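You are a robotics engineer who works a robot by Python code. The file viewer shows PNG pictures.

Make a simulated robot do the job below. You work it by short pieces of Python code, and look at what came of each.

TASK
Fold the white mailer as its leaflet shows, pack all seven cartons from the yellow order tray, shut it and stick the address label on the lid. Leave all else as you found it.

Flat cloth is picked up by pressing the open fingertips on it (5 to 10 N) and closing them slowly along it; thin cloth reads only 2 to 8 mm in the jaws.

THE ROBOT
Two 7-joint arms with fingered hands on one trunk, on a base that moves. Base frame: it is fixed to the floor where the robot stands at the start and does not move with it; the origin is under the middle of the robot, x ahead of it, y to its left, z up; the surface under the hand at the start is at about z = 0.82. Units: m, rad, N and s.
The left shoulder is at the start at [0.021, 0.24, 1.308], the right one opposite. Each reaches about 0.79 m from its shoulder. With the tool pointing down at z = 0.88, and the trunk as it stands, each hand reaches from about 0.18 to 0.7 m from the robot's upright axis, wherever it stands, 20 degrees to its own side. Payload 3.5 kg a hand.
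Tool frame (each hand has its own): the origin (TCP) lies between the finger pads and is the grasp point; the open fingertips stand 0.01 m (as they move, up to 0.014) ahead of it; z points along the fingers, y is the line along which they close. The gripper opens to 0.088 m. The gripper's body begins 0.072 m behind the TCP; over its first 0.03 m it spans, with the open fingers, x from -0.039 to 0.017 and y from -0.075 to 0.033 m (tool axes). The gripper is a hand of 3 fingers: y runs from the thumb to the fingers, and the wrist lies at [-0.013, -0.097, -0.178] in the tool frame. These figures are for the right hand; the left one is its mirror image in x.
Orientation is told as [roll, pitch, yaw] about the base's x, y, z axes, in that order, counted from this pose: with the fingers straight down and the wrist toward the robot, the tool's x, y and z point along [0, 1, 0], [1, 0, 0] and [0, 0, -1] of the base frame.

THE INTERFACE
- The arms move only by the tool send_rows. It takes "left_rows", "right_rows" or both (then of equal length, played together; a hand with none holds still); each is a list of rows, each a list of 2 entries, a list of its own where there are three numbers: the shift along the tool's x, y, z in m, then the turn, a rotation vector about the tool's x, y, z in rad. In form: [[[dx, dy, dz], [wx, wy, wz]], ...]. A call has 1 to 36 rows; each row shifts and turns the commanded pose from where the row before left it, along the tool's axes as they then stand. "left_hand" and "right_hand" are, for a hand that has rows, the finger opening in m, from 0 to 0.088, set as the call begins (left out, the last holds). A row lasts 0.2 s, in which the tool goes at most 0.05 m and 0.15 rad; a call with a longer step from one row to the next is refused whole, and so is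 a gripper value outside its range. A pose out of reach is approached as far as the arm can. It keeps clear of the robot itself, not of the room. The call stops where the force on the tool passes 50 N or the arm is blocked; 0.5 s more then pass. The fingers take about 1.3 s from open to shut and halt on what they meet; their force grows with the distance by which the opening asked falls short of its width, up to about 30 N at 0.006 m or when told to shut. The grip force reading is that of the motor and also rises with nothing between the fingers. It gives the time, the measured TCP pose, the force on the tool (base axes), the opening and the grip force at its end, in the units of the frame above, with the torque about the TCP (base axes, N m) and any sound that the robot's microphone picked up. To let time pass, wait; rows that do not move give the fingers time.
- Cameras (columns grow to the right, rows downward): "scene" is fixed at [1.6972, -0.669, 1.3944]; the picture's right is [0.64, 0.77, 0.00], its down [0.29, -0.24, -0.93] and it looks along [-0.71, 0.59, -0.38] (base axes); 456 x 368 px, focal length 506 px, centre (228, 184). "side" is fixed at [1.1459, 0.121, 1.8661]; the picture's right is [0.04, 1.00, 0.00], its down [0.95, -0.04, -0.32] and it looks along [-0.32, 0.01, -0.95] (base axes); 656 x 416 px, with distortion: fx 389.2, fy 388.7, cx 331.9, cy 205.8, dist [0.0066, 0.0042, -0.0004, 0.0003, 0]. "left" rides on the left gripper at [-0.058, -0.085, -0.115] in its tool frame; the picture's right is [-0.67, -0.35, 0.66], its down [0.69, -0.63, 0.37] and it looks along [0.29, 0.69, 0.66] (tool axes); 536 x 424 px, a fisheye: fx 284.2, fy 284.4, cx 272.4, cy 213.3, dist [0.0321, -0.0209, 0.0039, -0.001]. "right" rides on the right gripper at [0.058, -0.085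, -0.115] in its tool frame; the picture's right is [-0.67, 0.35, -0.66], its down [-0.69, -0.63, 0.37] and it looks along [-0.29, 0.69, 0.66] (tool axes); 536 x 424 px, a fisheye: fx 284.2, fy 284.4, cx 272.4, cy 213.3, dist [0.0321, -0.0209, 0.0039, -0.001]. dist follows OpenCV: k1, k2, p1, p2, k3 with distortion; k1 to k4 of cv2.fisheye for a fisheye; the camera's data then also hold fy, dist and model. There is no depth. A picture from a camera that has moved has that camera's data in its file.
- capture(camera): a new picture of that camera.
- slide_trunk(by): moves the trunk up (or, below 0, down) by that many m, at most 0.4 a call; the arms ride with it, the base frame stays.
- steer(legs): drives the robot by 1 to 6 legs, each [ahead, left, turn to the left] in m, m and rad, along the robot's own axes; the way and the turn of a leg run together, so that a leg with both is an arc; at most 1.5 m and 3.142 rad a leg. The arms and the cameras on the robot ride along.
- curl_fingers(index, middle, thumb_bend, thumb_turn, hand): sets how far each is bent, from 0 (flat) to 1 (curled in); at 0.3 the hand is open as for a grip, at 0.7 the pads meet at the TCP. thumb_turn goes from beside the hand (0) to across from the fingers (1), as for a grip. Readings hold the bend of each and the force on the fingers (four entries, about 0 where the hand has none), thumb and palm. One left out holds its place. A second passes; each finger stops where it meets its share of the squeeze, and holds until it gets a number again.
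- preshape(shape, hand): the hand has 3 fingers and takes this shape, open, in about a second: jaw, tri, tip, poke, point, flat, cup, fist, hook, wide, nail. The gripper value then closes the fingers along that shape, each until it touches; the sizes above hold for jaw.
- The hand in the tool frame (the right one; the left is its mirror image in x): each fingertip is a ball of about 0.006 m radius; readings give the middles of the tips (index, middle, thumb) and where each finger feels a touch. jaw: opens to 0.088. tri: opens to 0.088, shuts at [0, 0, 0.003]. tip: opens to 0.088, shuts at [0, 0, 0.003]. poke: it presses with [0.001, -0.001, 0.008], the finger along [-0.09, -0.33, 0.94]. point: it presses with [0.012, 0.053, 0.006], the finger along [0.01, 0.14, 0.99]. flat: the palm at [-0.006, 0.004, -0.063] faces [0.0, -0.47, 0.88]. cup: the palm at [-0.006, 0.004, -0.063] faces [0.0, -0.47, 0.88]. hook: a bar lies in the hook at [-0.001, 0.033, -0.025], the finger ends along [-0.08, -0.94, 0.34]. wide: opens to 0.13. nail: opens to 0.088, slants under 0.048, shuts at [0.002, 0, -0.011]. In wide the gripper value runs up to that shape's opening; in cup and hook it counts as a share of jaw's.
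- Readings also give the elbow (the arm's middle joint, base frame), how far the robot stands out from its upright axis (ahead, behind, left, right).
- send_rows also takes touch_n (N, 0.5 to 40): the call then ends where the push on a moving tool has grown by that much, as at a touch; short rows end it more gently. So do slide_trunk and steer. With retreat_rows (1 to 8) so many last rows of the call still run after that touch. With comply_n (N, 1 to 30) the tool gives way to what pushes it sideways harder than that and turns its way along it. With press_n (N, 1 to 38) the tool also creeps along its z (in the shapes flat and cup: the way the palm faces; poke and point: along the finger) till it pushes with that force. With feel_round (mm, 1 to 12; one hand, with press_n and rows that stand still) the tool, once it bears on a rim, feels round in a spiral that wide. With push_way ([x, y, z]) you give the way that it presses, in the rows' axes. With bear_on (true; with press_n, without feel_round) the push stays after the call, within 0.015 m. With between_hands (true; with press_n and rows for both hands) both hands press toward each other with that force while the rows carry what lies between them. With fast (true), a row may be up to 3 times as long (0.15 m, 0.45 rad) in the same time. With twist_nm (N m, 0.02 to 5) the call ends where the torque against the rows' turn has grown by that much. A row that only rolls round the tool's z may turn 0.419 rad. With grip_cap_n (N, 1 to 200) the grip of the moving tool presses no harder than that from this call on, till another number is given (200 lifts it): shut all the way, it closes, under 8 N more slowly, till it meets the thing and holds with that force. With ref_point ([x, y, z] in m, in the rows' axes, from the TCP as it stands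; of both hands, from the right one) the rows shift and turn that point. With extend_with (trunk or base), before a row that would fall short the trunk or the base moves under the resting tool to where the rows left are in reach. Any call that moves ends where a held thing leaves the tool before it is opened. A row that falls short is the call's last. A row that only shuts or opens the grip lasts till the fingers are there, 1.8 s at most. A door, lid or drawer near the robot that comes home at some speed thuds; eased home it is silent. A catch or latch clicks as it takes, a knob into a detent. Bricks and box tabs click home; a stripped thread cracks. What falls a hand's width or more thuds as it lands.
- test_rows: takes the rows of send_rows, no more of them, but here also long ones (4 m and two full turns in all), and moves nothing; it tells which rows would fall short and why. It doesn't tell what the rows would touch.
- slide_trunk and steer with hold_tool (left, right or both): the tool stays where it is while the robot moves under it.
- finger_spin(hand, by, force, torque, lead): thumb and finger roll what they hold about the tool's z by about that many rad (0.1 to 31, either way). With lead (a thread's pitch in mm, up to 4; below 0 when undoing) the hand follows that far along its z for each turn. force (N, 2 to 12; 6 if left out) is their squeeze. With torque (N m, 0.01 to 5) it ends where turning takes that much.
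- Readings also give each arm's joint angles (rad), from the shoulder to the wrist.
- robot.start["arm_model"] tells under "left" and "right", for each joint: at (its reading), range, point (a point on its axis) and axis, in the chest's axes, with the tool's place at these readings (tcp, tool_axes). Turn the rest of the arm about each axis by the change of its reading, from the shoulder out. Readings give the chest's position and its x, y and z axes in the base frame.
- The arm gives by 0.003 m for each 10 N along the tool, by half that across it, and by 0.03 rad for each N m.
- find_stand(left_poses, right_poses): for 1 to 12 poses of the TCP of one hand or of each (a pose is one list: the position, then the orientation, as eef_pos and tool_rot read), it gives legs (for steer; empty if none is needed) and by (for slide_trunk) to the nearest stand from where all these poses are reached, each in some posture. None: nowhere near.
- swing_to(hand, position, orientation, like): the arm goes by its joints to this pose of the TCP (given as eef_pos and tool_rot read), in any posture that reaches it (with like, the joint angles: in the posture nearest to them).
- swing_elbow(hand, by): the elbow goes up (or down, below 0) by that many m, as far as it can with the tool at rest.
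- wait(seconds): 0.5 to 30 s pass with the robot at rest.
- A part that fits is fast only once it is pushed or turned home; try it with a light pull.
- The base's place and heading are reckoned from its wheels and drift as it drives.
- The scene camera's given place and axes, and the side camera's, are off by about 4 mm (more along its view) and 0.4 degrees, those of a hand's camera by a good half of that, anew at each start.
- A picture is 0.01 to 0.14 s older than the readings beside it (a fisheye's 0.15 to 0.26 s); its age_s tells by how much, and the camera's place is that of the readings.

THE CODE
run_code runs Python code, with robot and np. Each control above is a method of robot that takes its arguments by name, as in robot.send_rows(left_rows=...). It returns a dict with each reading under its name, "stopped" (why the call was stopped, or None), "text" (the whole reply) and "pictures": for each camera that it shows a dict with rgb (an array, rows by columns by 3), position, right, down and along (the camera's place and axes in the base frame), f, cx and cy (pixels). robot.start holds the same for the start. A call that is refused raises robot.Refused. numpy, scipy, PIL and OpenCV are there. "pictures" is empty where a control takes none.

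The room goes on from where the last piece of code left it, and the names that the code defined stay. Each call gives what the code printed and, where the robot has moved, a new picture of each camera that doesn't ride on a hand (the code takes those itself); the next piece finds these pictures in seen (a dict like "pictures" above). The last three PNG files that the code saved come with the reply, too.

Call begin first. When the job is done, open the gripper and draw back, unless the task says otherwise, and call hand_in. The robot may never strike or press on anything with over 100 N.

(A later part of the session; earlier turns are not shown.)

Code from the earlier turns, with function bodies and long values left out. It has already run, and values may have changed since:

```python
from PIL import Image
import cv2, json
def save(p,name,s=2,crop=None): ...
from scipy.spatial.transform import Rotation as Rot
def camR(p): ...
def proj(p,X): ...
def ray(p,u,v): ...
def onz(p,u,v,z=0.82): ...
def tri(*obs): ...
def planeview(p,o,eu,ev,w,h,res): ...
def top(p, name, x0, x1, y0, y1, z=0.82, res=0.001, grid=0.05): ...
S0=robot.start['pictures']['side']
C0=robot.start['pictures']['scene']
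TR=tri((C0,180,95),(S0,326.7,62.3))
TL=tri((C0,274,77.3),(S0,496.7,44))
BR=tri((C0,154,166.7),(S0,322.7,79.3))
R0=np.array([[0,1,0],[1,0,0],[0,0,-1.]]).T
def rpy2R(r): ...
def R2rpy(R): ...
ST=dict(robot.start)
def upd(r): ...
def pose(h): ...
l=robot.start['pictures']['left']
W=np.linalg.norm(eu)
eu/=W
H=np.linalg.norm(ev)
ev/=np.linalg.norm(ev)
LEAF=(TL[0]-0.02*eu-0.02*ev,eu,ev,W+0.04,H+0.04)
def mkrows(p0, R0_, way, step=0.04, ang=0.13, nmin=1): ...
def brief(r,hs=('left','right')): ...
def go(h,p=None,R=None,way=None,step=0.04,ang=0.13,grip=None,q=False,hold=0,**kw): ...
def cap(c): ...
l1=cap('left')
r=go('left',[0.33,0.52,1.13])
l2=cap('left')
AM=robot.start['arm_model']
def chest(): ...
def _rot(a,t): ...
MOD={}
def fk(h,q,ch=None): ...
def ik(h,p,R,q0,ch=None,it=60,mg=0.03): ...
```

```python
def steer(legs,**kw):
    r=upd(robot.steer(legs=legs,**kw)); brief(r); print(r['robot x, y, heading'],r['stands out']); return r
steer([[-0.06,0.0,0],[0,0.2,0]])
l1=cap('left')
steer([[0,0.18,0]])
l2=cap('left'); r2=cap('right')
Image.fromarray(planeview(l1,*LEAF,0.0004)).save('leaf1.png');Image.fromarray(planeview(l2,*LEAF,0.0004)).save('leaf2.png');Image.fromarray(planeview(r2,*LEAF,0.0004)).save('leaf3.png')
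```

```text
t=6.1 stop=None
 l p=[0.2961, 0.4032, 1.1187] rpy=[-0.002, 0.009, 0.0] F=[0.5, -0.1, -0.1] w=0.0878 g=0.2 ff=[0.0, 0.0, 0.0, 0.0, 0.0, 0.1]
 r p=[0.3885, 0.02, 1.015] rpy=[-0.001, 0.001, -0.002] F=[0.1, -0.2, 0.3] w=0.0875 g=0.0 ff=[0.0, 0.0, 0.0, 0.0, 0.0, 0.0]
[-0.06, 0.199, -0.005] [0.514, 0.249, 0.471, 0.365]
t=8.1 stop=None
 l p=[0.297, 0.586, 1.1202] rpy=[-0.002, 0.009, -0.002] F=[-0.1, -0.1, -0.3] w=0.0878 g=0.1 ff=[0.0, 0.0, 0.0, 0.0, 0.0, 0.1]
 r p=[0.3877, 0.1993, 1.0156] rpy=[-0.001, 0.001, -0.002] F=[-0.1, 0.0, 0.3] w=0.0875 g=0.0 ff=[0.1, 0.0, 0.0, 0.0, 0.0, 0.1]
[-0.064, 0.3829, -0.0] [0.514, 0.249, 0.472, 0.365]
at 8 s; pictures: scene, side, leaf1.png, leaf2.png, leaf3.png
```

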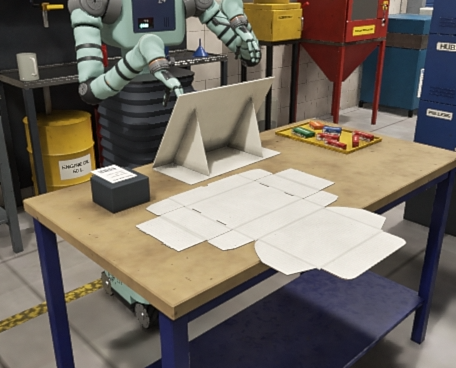

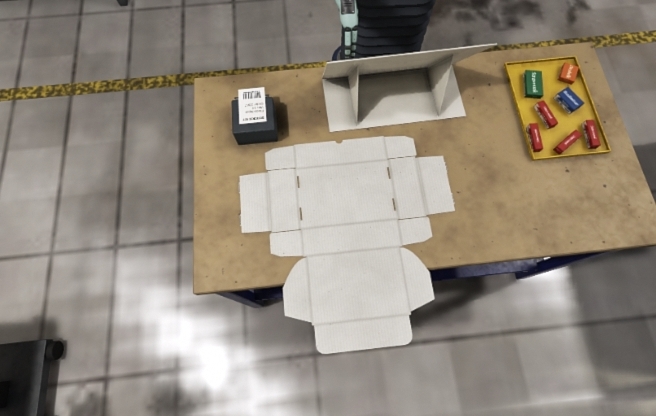

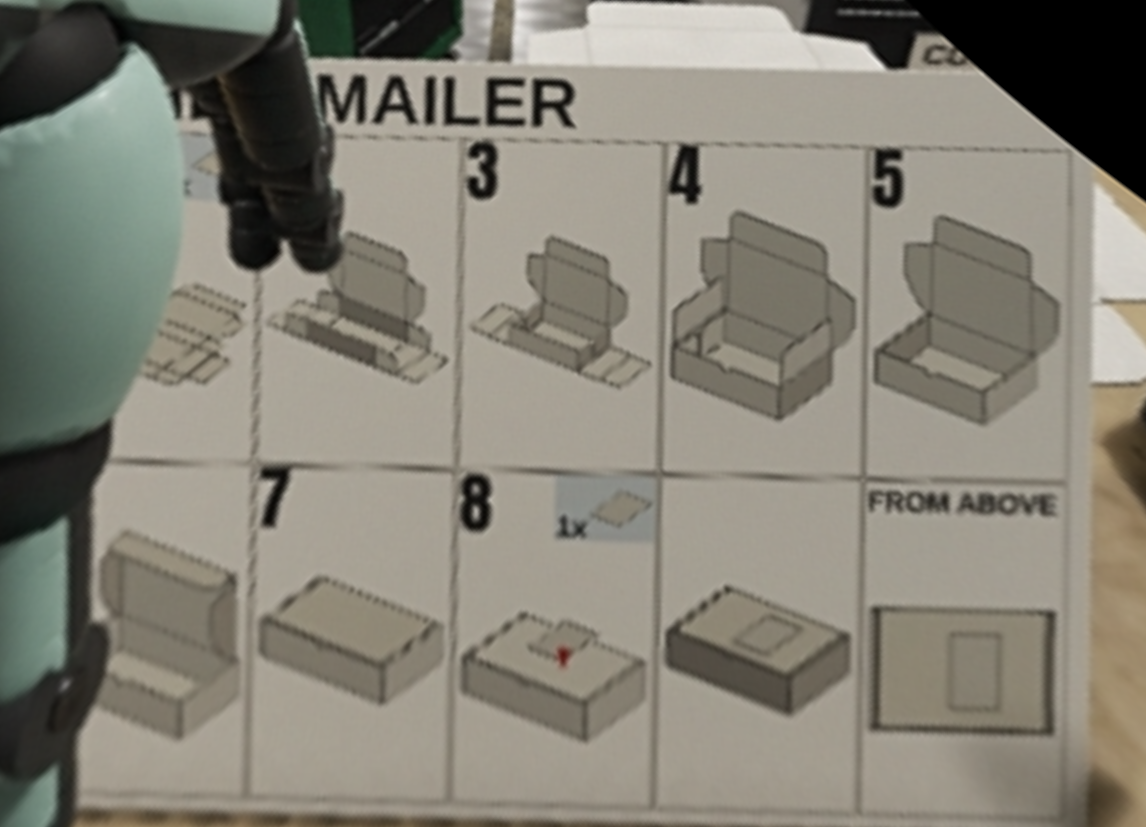

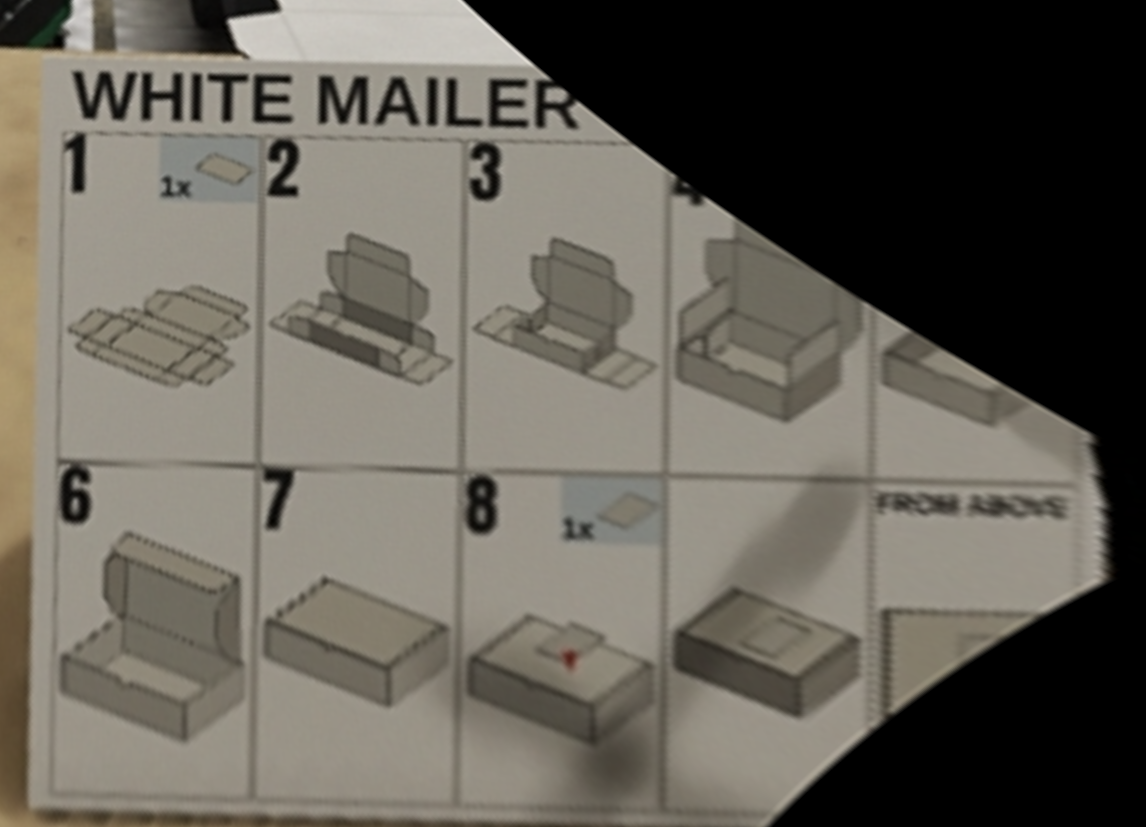

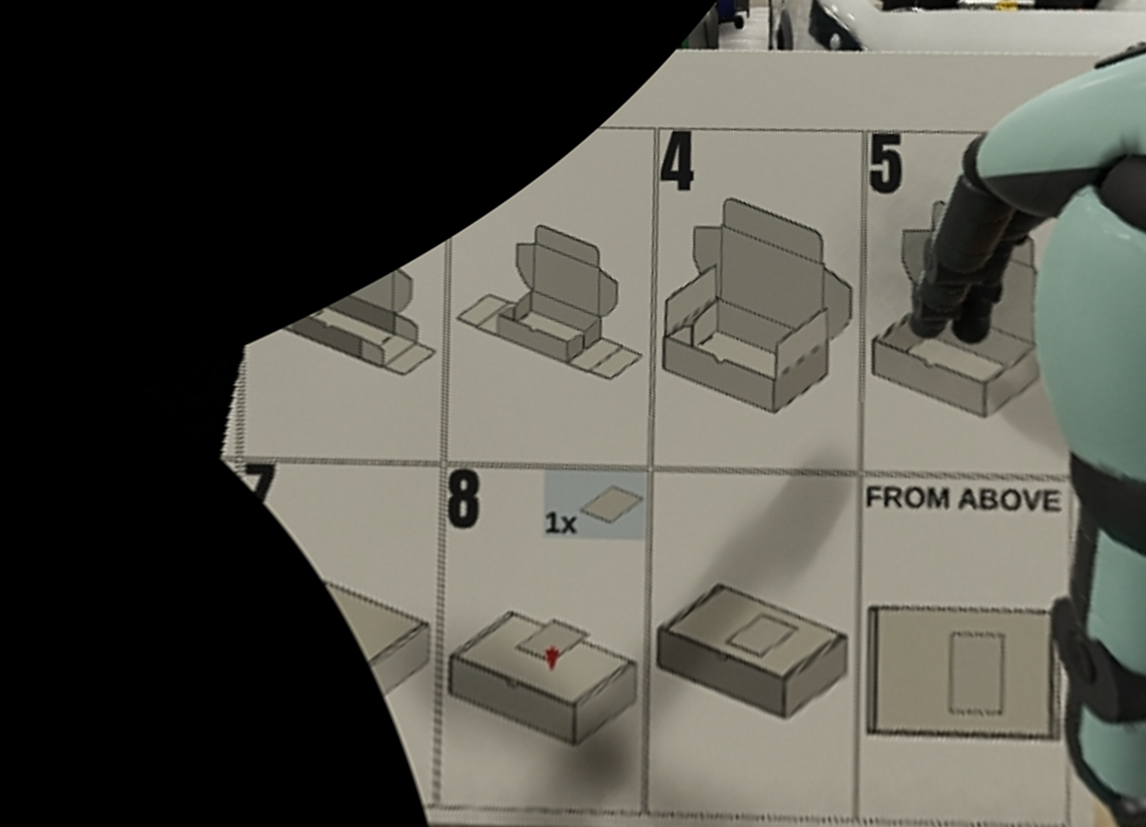

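```python
o=LEAF[0]+eu*0.0004*640+ev*0.0004*480
a=planeview(r2,o,eu,ev,0.18,0.12,0.00012); Image.fromarray(a).save('a.png')
save(l2,'b.png',2)
o=LEAF[0]+eu*0.0004*30+ev*0.0004*480
a=planeview(l2,o,eu,ev,0.18,0.12,0.00014); Image.fromarray(a).save('c.png')
```

```text
at 8 s; pictures: a.png, b.png, c.png
```

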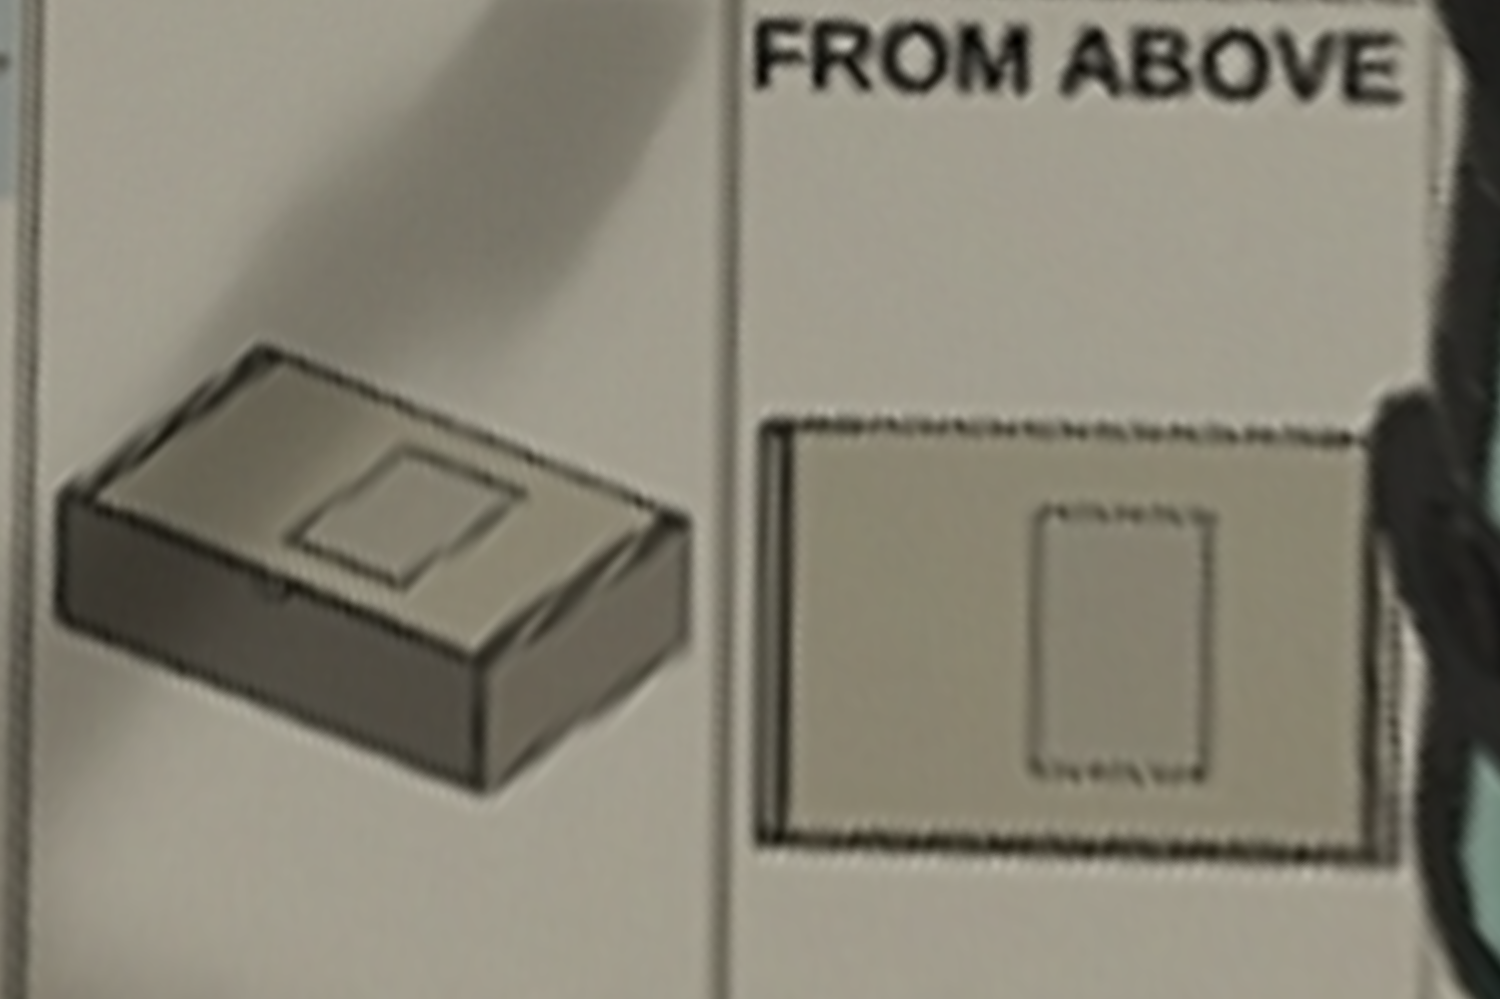

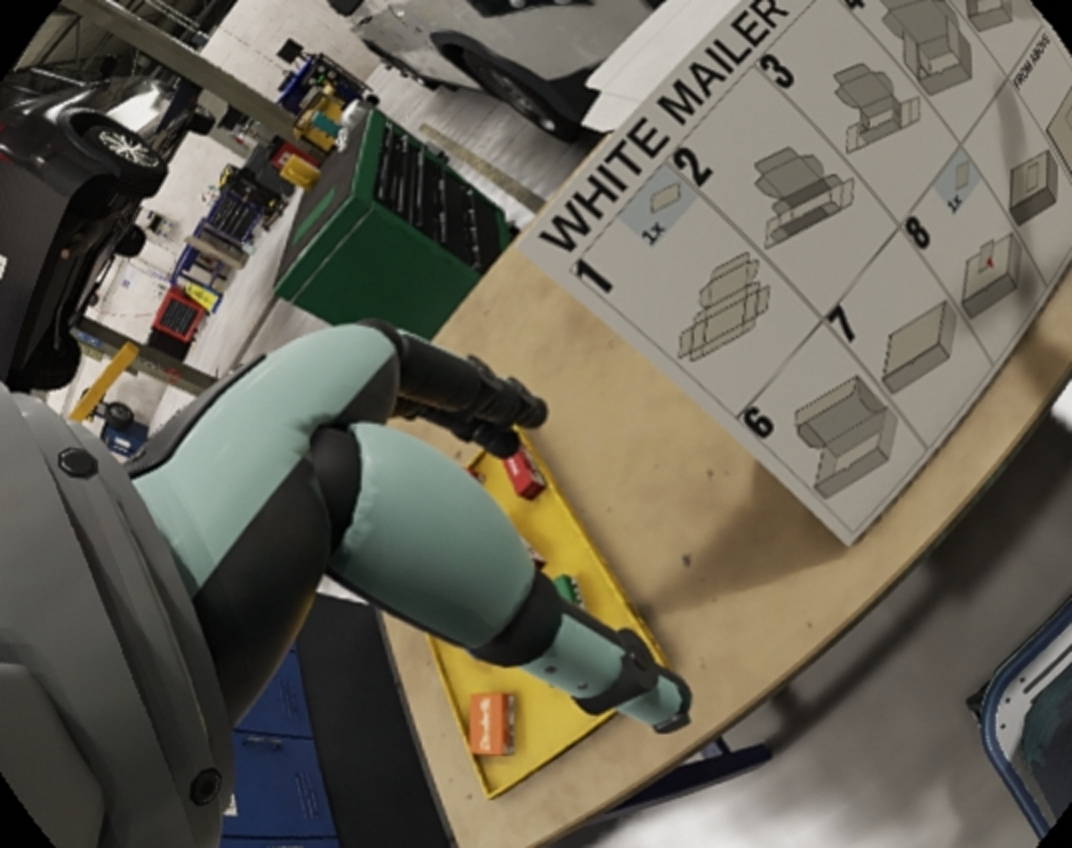

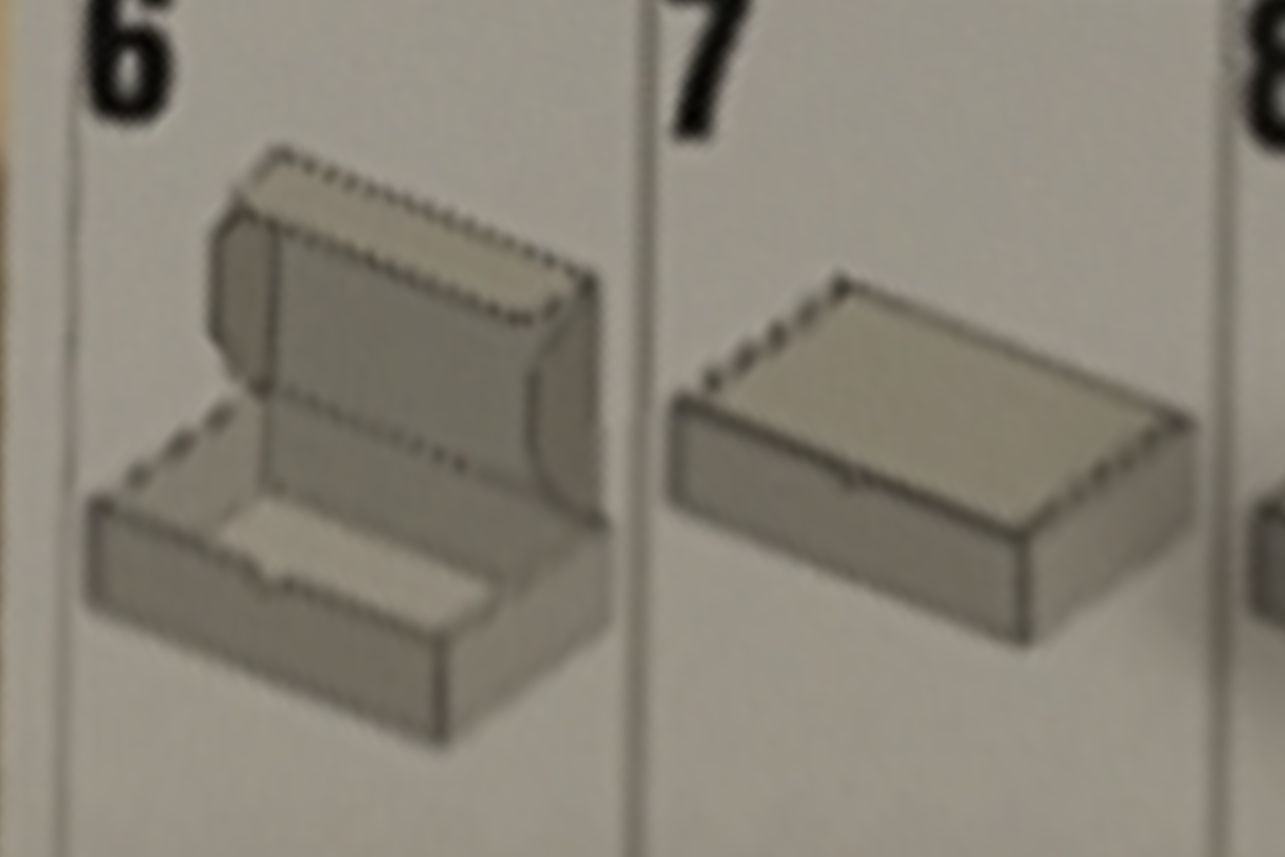

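```python
print(onz(S0,122,4,0.0), onz(C0,22,252,0.0), onz(C0,60,208,0.0))
steer([[0,-0.55,0]])
r3=cap('right'); l3=cap('left'); save(r3,'r.png'); save(l3,'l.png')
```

```text
[-0.8374261  -1.07621191  0.        ] [-0.90975622  0.02141126  0.        ] [-1.33513879  0.41605683  0.        ]
t=11.2 stop=None
 l p=[0.2994, 0.0299, 1.1198] rpy=[0.004, 0.009, -0.003] F=[-0.7, 0.5, 0.0] w=0.0878 g=0.1 ff=[0.0, 0.0, 0.0, 0.0, 0.1, 0.1]
 r p=[0.391, -0.3547, 1.0152] rpy=[0.003, 0.004, -0.004] F=[-0.4, 0.9, 1.6] w=0.0875 g=0.0 ff=[0.1, 0.1, 0.0, 0.1, 0.0, 0.1]
[-0.0561, -0.1691, -0.006] [0.514, 0.249, 0.466, 0.369]
at 11 s; pictures: scene, side, r.png, l.png
```

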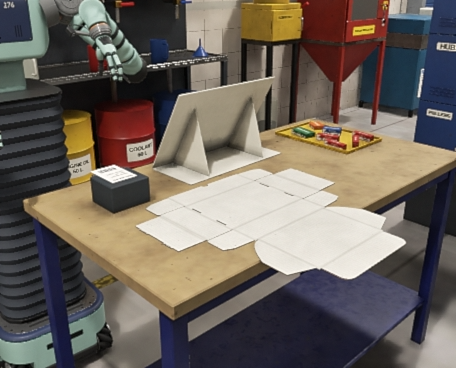

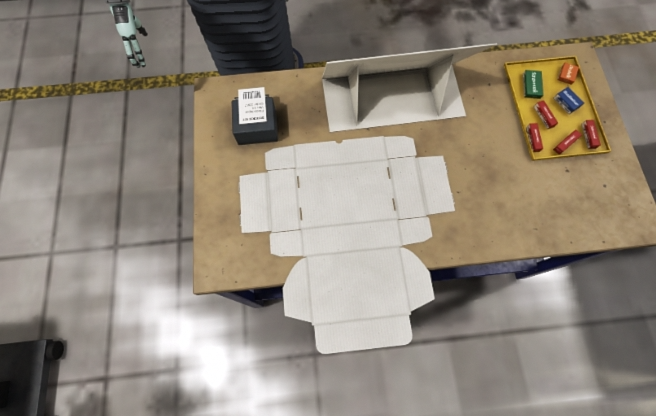

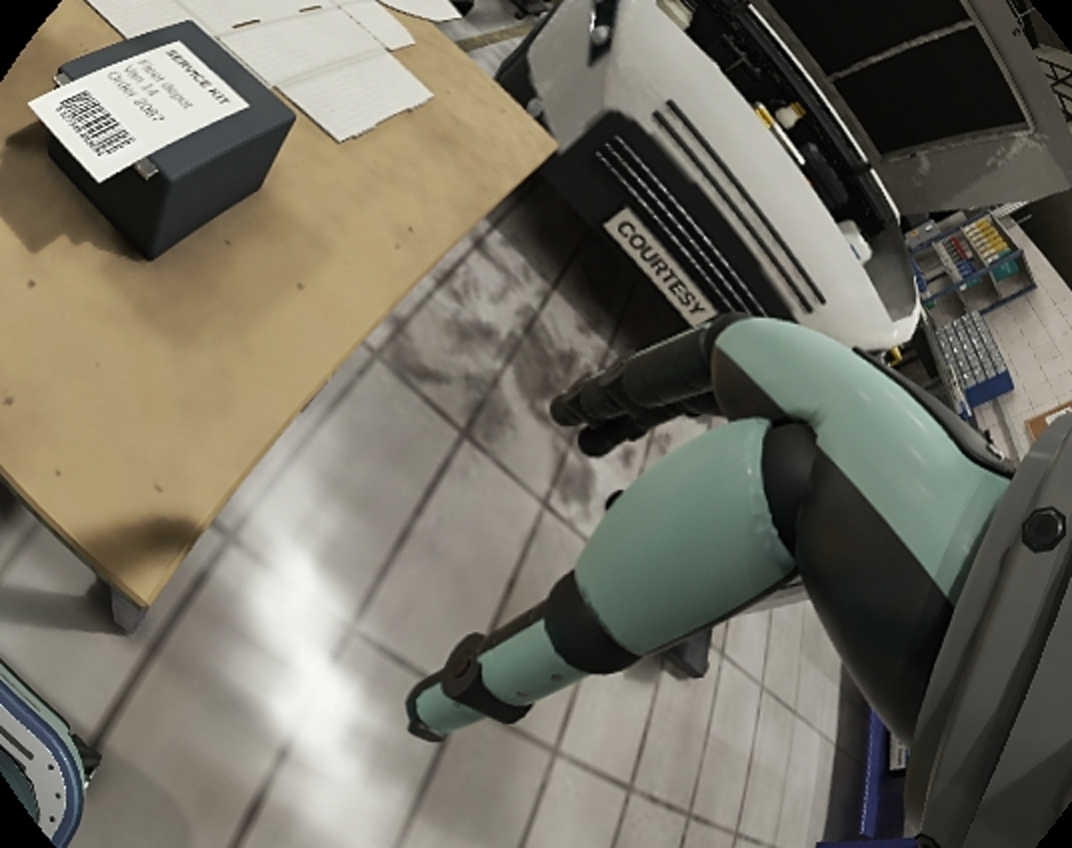

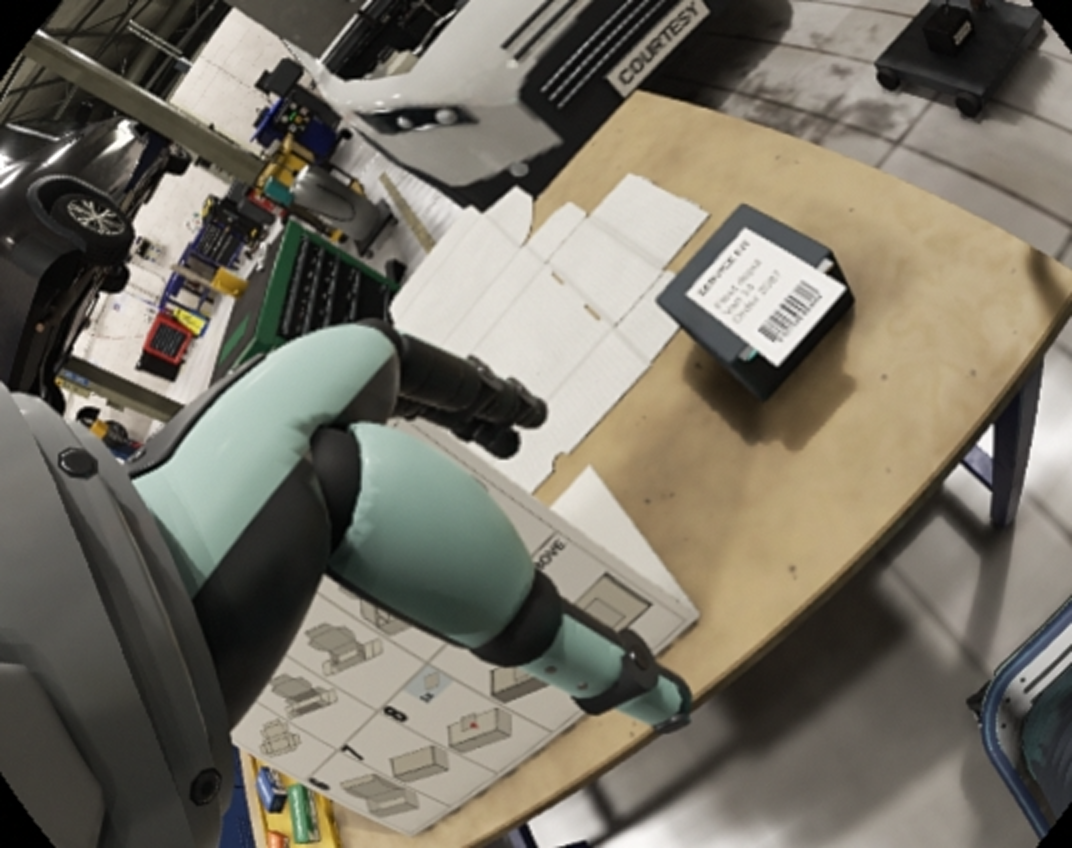

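```python
print(onz(l3,444,38,0.05),onz(l3,484,52,0.05))
print('disp',tri((l3,745/2,227/2),(r3,248/2,106/2)),tri((l3,686/2,289/2),(r3,176/2,42/2)),tri((l3,783/2,366/2),(r3,28/2,104/2)),tri((l3,843/2,288/2),(r3,99/2,181/2)))
steer([[0,-0.51,0],[0.62,0,0]])
steer([[0,0,1.637]])
r3=cap('right'); l3=cap('left'); save(r3,'r.png'); save(l3,'l.png')
```

```text
[ 1.43212206 -1.10113529  0.05      ] [ 1.1273204  -1.10587274  0.05      ]
disp (array([ 0.55160822, -0.12723663,  0.90533247]), [0.0006, 0.0006]) (array([ 0.5458574 , -0.05554423,  0.9079495 ]), [0.0009, 0.0009]) (array([ 0.43486139, -0.0614705 ,  0.90542064]), [0.0026, 0.0026]) (array([ 0.44262214, -0.13137969,  0.90386949]), [0.0005, 0.0005])
t=17.1 stop=None
 l p=[0.9256, -0.4884, 1.1183] rpy=[-0.002, 0.009, -0.013] F=[0.5, 0.2, -0.2] w=0.0878 g=0.0 ff=[0.1, 0.0, 0.0, 0.1, 0.1, 0.1]
 r p=[1.0116, -0.8755, 1.0133] rpy=[-0.001, 0.006, -0.015] F=[-0.1, 0.5, 0.1] w=0.0875 g=0.1 ff=[0.1, 0.1, 0.1, 0.0, 0.1, 0.0]
[0.5626, -0.685, -0.013] [0.515, 0.264, 0.472, 0.367]
t=21.4 stop=None
 l p=[0.3633, -0.3302, 1.1193] rpy=[0.0, 0.008, 1.57] F=[0.9, -0.1, 0.6] w=0.0878 g=0.2 ff=[0.0, 0.0, 0.0, 0.0, 0.1, 0.0]
 r p=[0.7478, -0.2351, 1.0145] rpy=[0.0, 0.003, 1.57] F=[-0.4, 0.1, 0.5] w=0.0875 g=0.0 ff=[0.0, 0.0, 0.0, 0.1, 0.0, 0.0]
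[0.5637, -0.6853, 1.57] [0.514, 0.265, 0.47, 0.367]
at 21 s; pictures: scene, side, r.png, l.png
```

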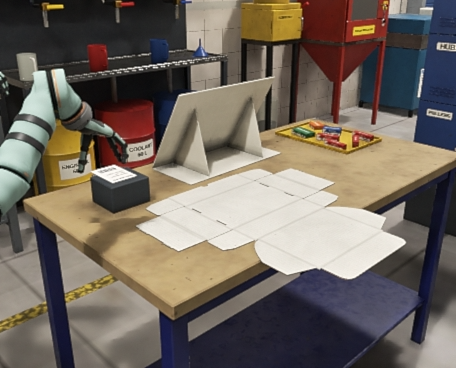

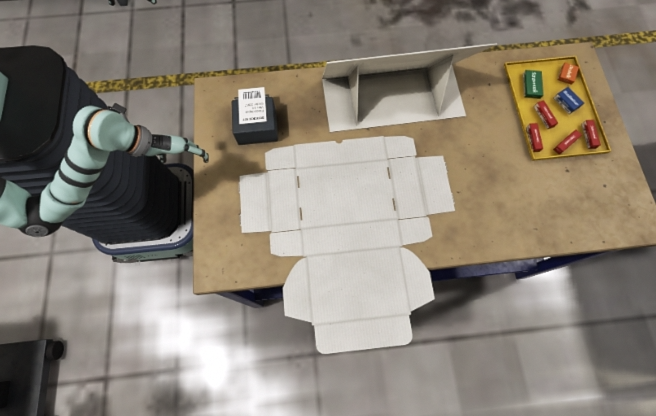

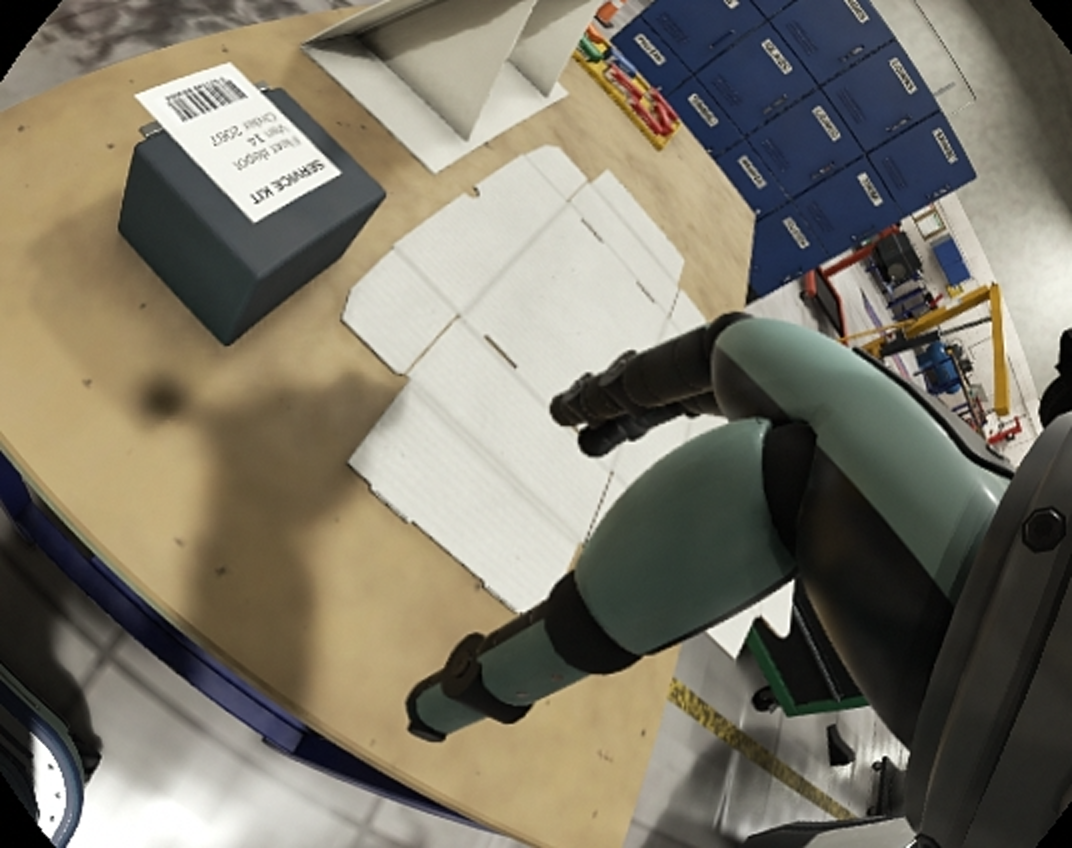

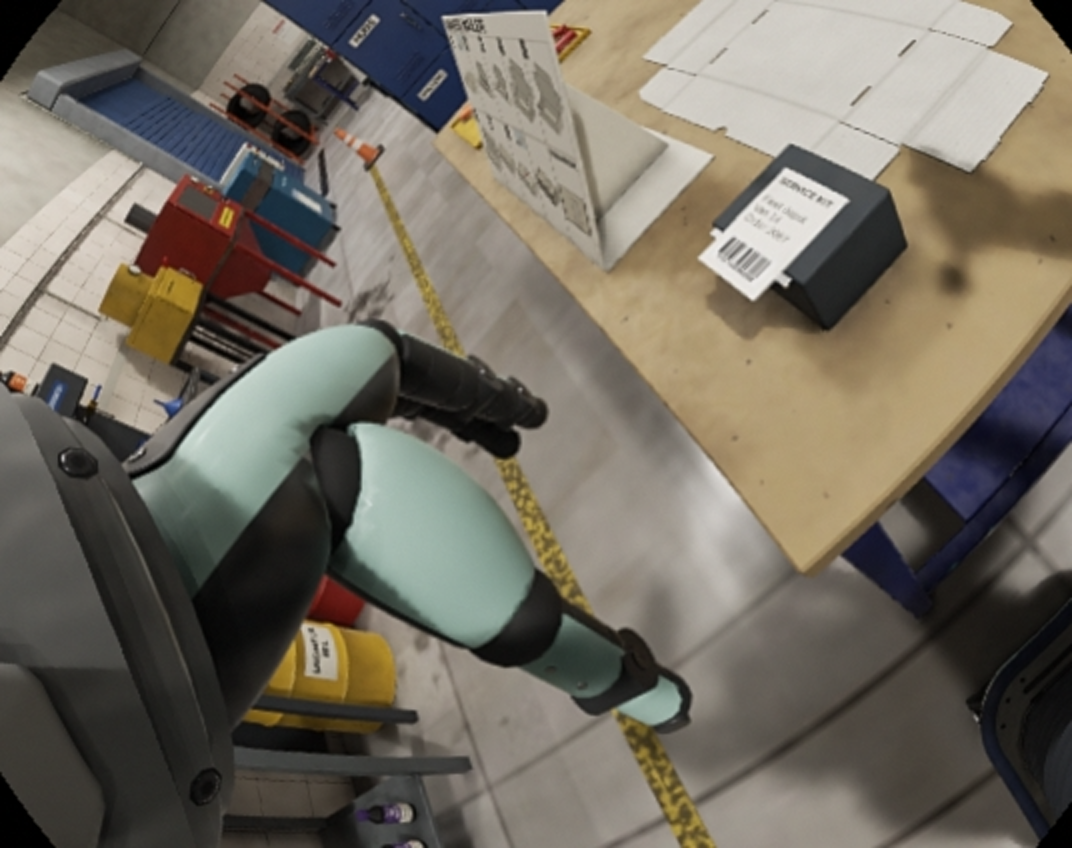

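```python
ZT=0.826
a=top(r3,None,0.3,1.2,-0.35,0.55,z=ZT,res=0.0012); b=top(seen['side'],None,0.3,1.2,-0.35,0.55,z=ZT,res=0.0012); c=top(l3,None,0.3,1.2,-0.35,0.55,z=ZT,res=0.0012)
Image.fromarray(np.hstack([a,b])).save('a.png'); Image.fromarray(np.hstack([c,top(seen['scene'],None,0.3,1.2,-0.35,0.55,z=ZT,res=0.0012)])).save('b.png')
```

```text
at 21 s; pictures: a.png, b.png
```

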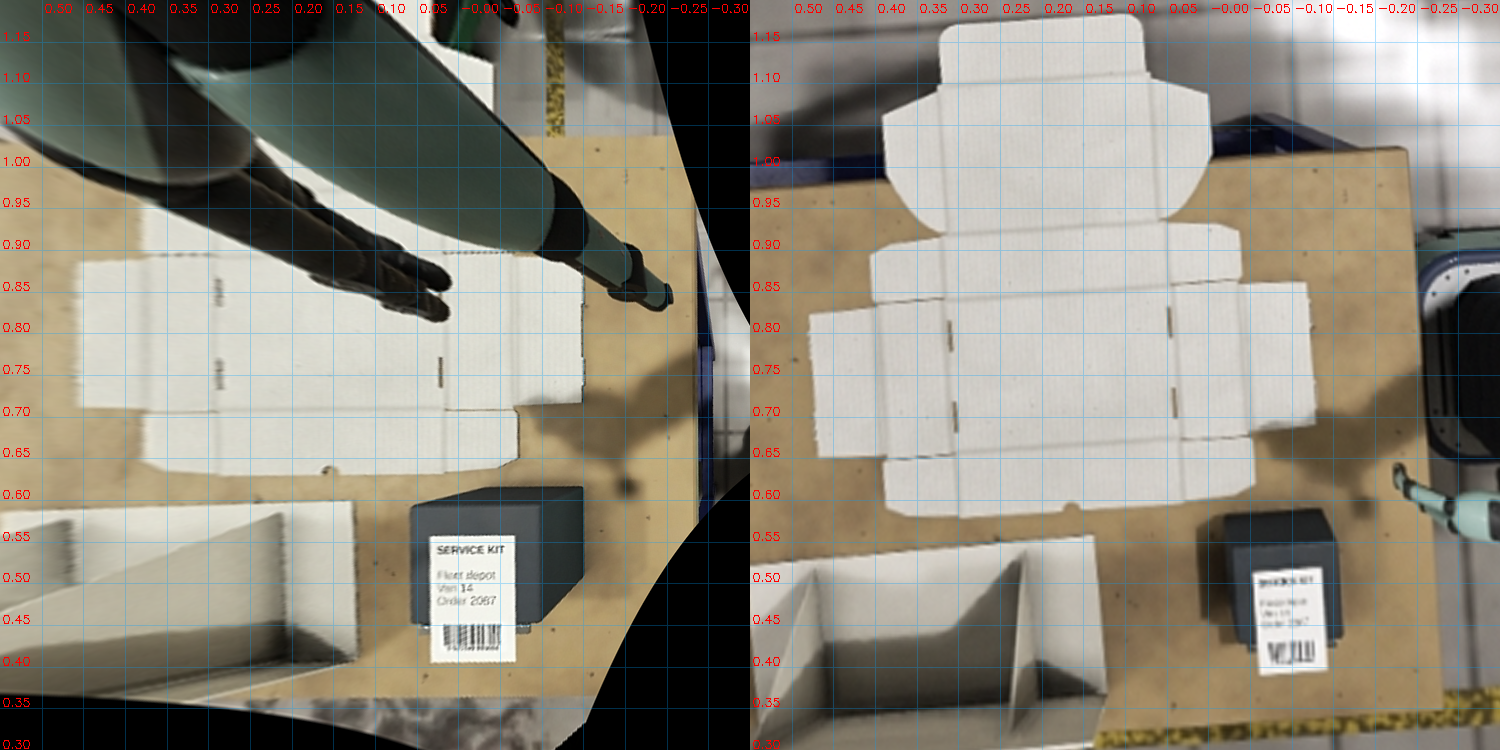

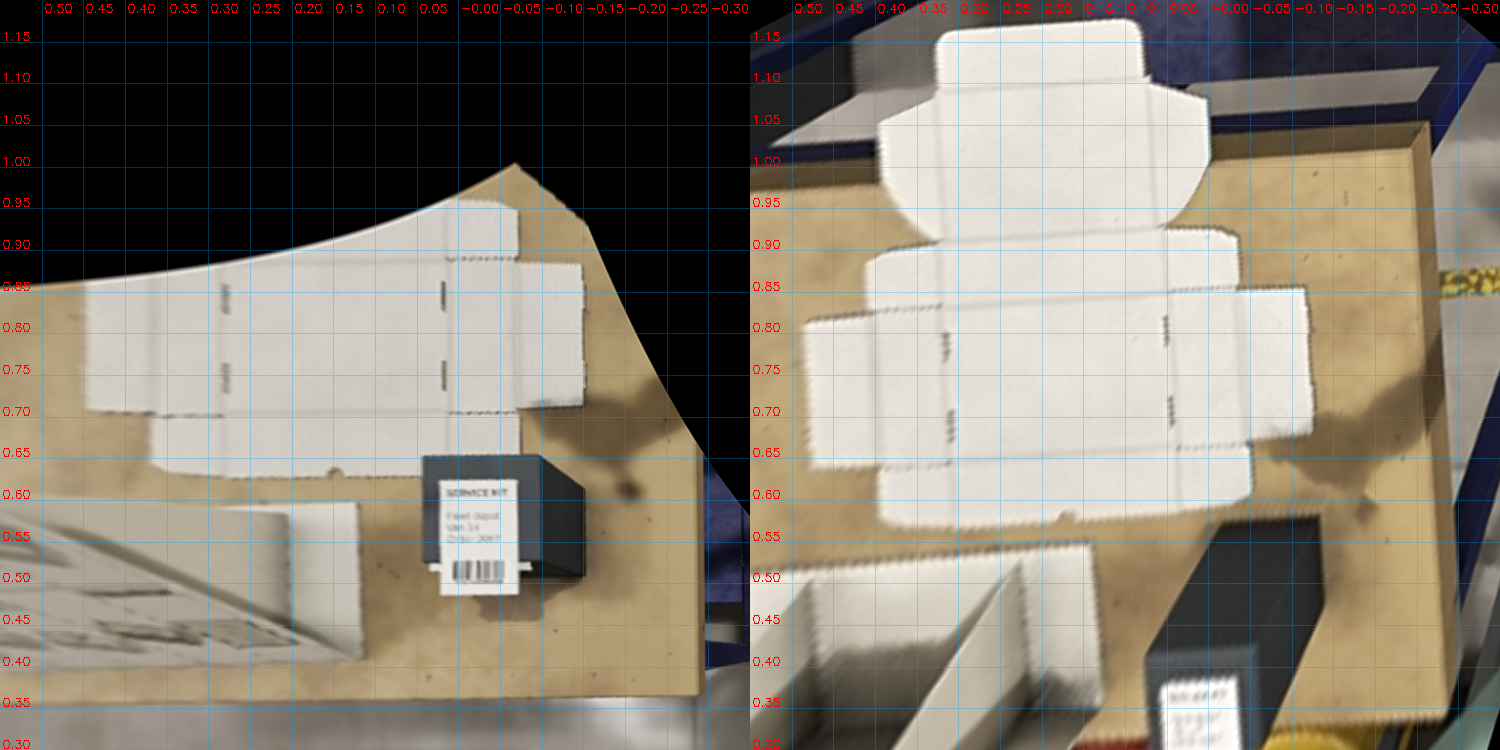

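```python
def Rz(a): return Rot.from_euler('z',a).as_matrix()
def Ry(a): return Rot.from_euler('y',a).as_matrix()
def Rx(a): return Rot.from_euler('x',a).as_matrix()
D=np.pi/180
# W = Rz(a) @ odom + t
OD={'a':-np.pi/2,'t':np.array([0.283,1.037,0.])}
def o2w(p): return Rz(OD['a'])@np.asarray(p,float)+OD['t']
def w2o(p): return Rz(-OD['a'])@(np.asarray(p,float)-OD['t'])
def pose(h): return o2w(ST[h+'_eef_pos']), Rz(OD['a'])@rpy2R(ST[h+'_tool_rot'])
def chest(): return o2w(ST['chest position']), Rz(OD['a'])@np.array(ST['chest axes'],float).T
def base():
    x,y,a=ST['robot x, y, heading']; p=o2w([x,y,0]); return np.round([p[0],p[1],a+OD['a']],4)
def force(h): return Rz(OD['a'])@np.array(ST[h+'_ft_force'],float)
def xcam(p,R,t):
    q=dict(p); q['position']=R@p['position']+t
    for k in('right','down','along'): q[k]=R@p[k]
    return q
aT=-(np.pi/2+3.6*D); FIX={c:(Rz(aT),-Rz(aT)@np.array([1.021,-0.238,0])) for c in('side','scene')}
def toW(c,p):
    if c in FIX: return xcam(p,*FIX[c])
    return xcam(p,Rz(OD['a']),OD['t'])
def cap(c): return toW(c,robot.capture(camera=c)['pictures'][c])
def brief(r,hs=('left','right')):
    s='t=%.1f stop=%s'%(r.get('time_s',0),r.get('stopped'))
    for h in hs:
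        p,R=pose(h)
        s+='\n %s p=%s rpy=%s F=%s w=%.4f g=%.1f ff=%s q=%s'%(h[0],np.round(p,4).tolist(),np.round(R2rpy(R)/D,1).tolist(),np.round(force(h),1).tolist(),ST[h+'_gripper_width'],ST[h+'_grasp_force'],np.round(ST[h+'_finger forces'],1).tolist(),np.round(ST[h+'_joint angles'],2).tolist())
    known=('time_s','left_','right_','trunk travel','robot x','stands out','chest ','left joints allow','right joints allow')
    ex=[t for t in r['text'].split('\n') if t.strip() and not t.startswith(known)]
    if ex: s+='\n  | '+' | '.join(ex)
    print(s)
def steer(legs,**kw):
    r=upd(robot.steer(legs=legs,**kw)); brief(r); print('base',base(),r['stands out']); return r
def O(roll=0,pitch=0,yaw=0): return rpy2R(np.array([roll,pitch,yaw])*D)
def bad(r): return bool(r['stopped']) or ('out of reach' in r['text'])
print(base(),pose('left')[0],pose('right')[0])
print('base front', [onz(toW('side',seen['side']),192,200,z) for z in (0.2,0.3,0.4)])
steer([[0,-0.25,0],[0.1,0,0]])
b=base()
go('left',[b[0]+0.46,b[1]+0.17,1.02],O(0,0,0))
```

```text
[-0.4023  0.4733 -0.0008] [-0.0472  0.6737  1.1193] [0.0479 0.2892 1.0145]
base front [array([-0.21884305,  0.50671221,  0.2       ]), array([-0.18467428,  0.46745842,  0.3       ]), array([-0.15050552,  0.42820463,  0.4       ])]
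t=24.6 stop=None
 l p=[0.0578, 0.419, 1.1192] rpy=[0.0, 0.5, -0.1] F=[0.0, -0.7, -0.4] w=0.0878 g=0.1 ff=[0.0, 0.1, 0.1, 0.0, 0.0, 0.0] q=[0.46, 0.63, -0.26, 2.52, 1.82, -2.85, 2.11]
 r p=[0.1518, 0.0338, 1.014] rpy=[0.0, 0.1, -0.2] F=[-0.9, 0.5, -0.1] w=0.0875 g=0.1 ff=[0.0, 0.1, 0.0, 0.0, 0.0, 0.0] q=[0.32, 0.26, -0.22, 2.07, 0.8, -2.05, 1.09]
base [-0.2932  0.2208 -0.0008] [0.516, 0.254, 0.471, 0.367]
t=25.8 stop=None
 l p=[0.1662, 0.3914, 1.0191] rpy=[0.3, 0.0, -0.1] F=[0.7, -0.5, -0.6] w=0.0879 g=0.1 ff=[0.0, 0.1, 0.0, 0.0, 0.0, 0.0] q=[0.44, 0.44, -0.39, 2.01, 0.91, -2.0, 1.28]
at 26 s; pictures: scene, side
```

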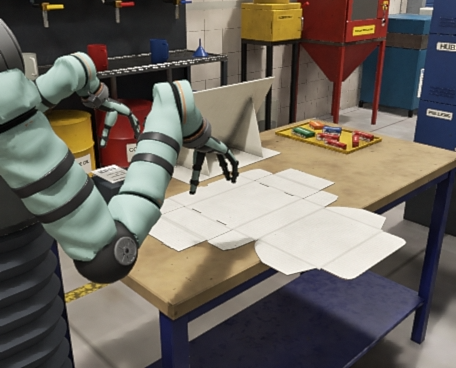

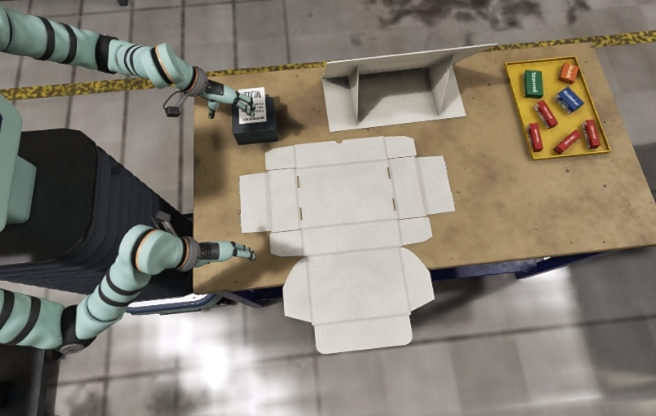

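```python
l4=cap('left'); r4=cap('right')
Image.fromarray(np.hstack([cv2.resize(l4['rgb'],None,fx=1.5,fy=1.5),cv2.resize(r4['rgb'],None,fx=1.5,fy=1.5)])).save('raw.png')
top(l4,'a.png',-0.05,0.8,-0.25,0.6,z=ZT,res=0.0007); top(r4,'b.png',-0.05,0.8,-0.25,0.6,z=ZT,res=0.0007)
```

```text
at 26 s; pictures: raw.png, a.png, b.png
```

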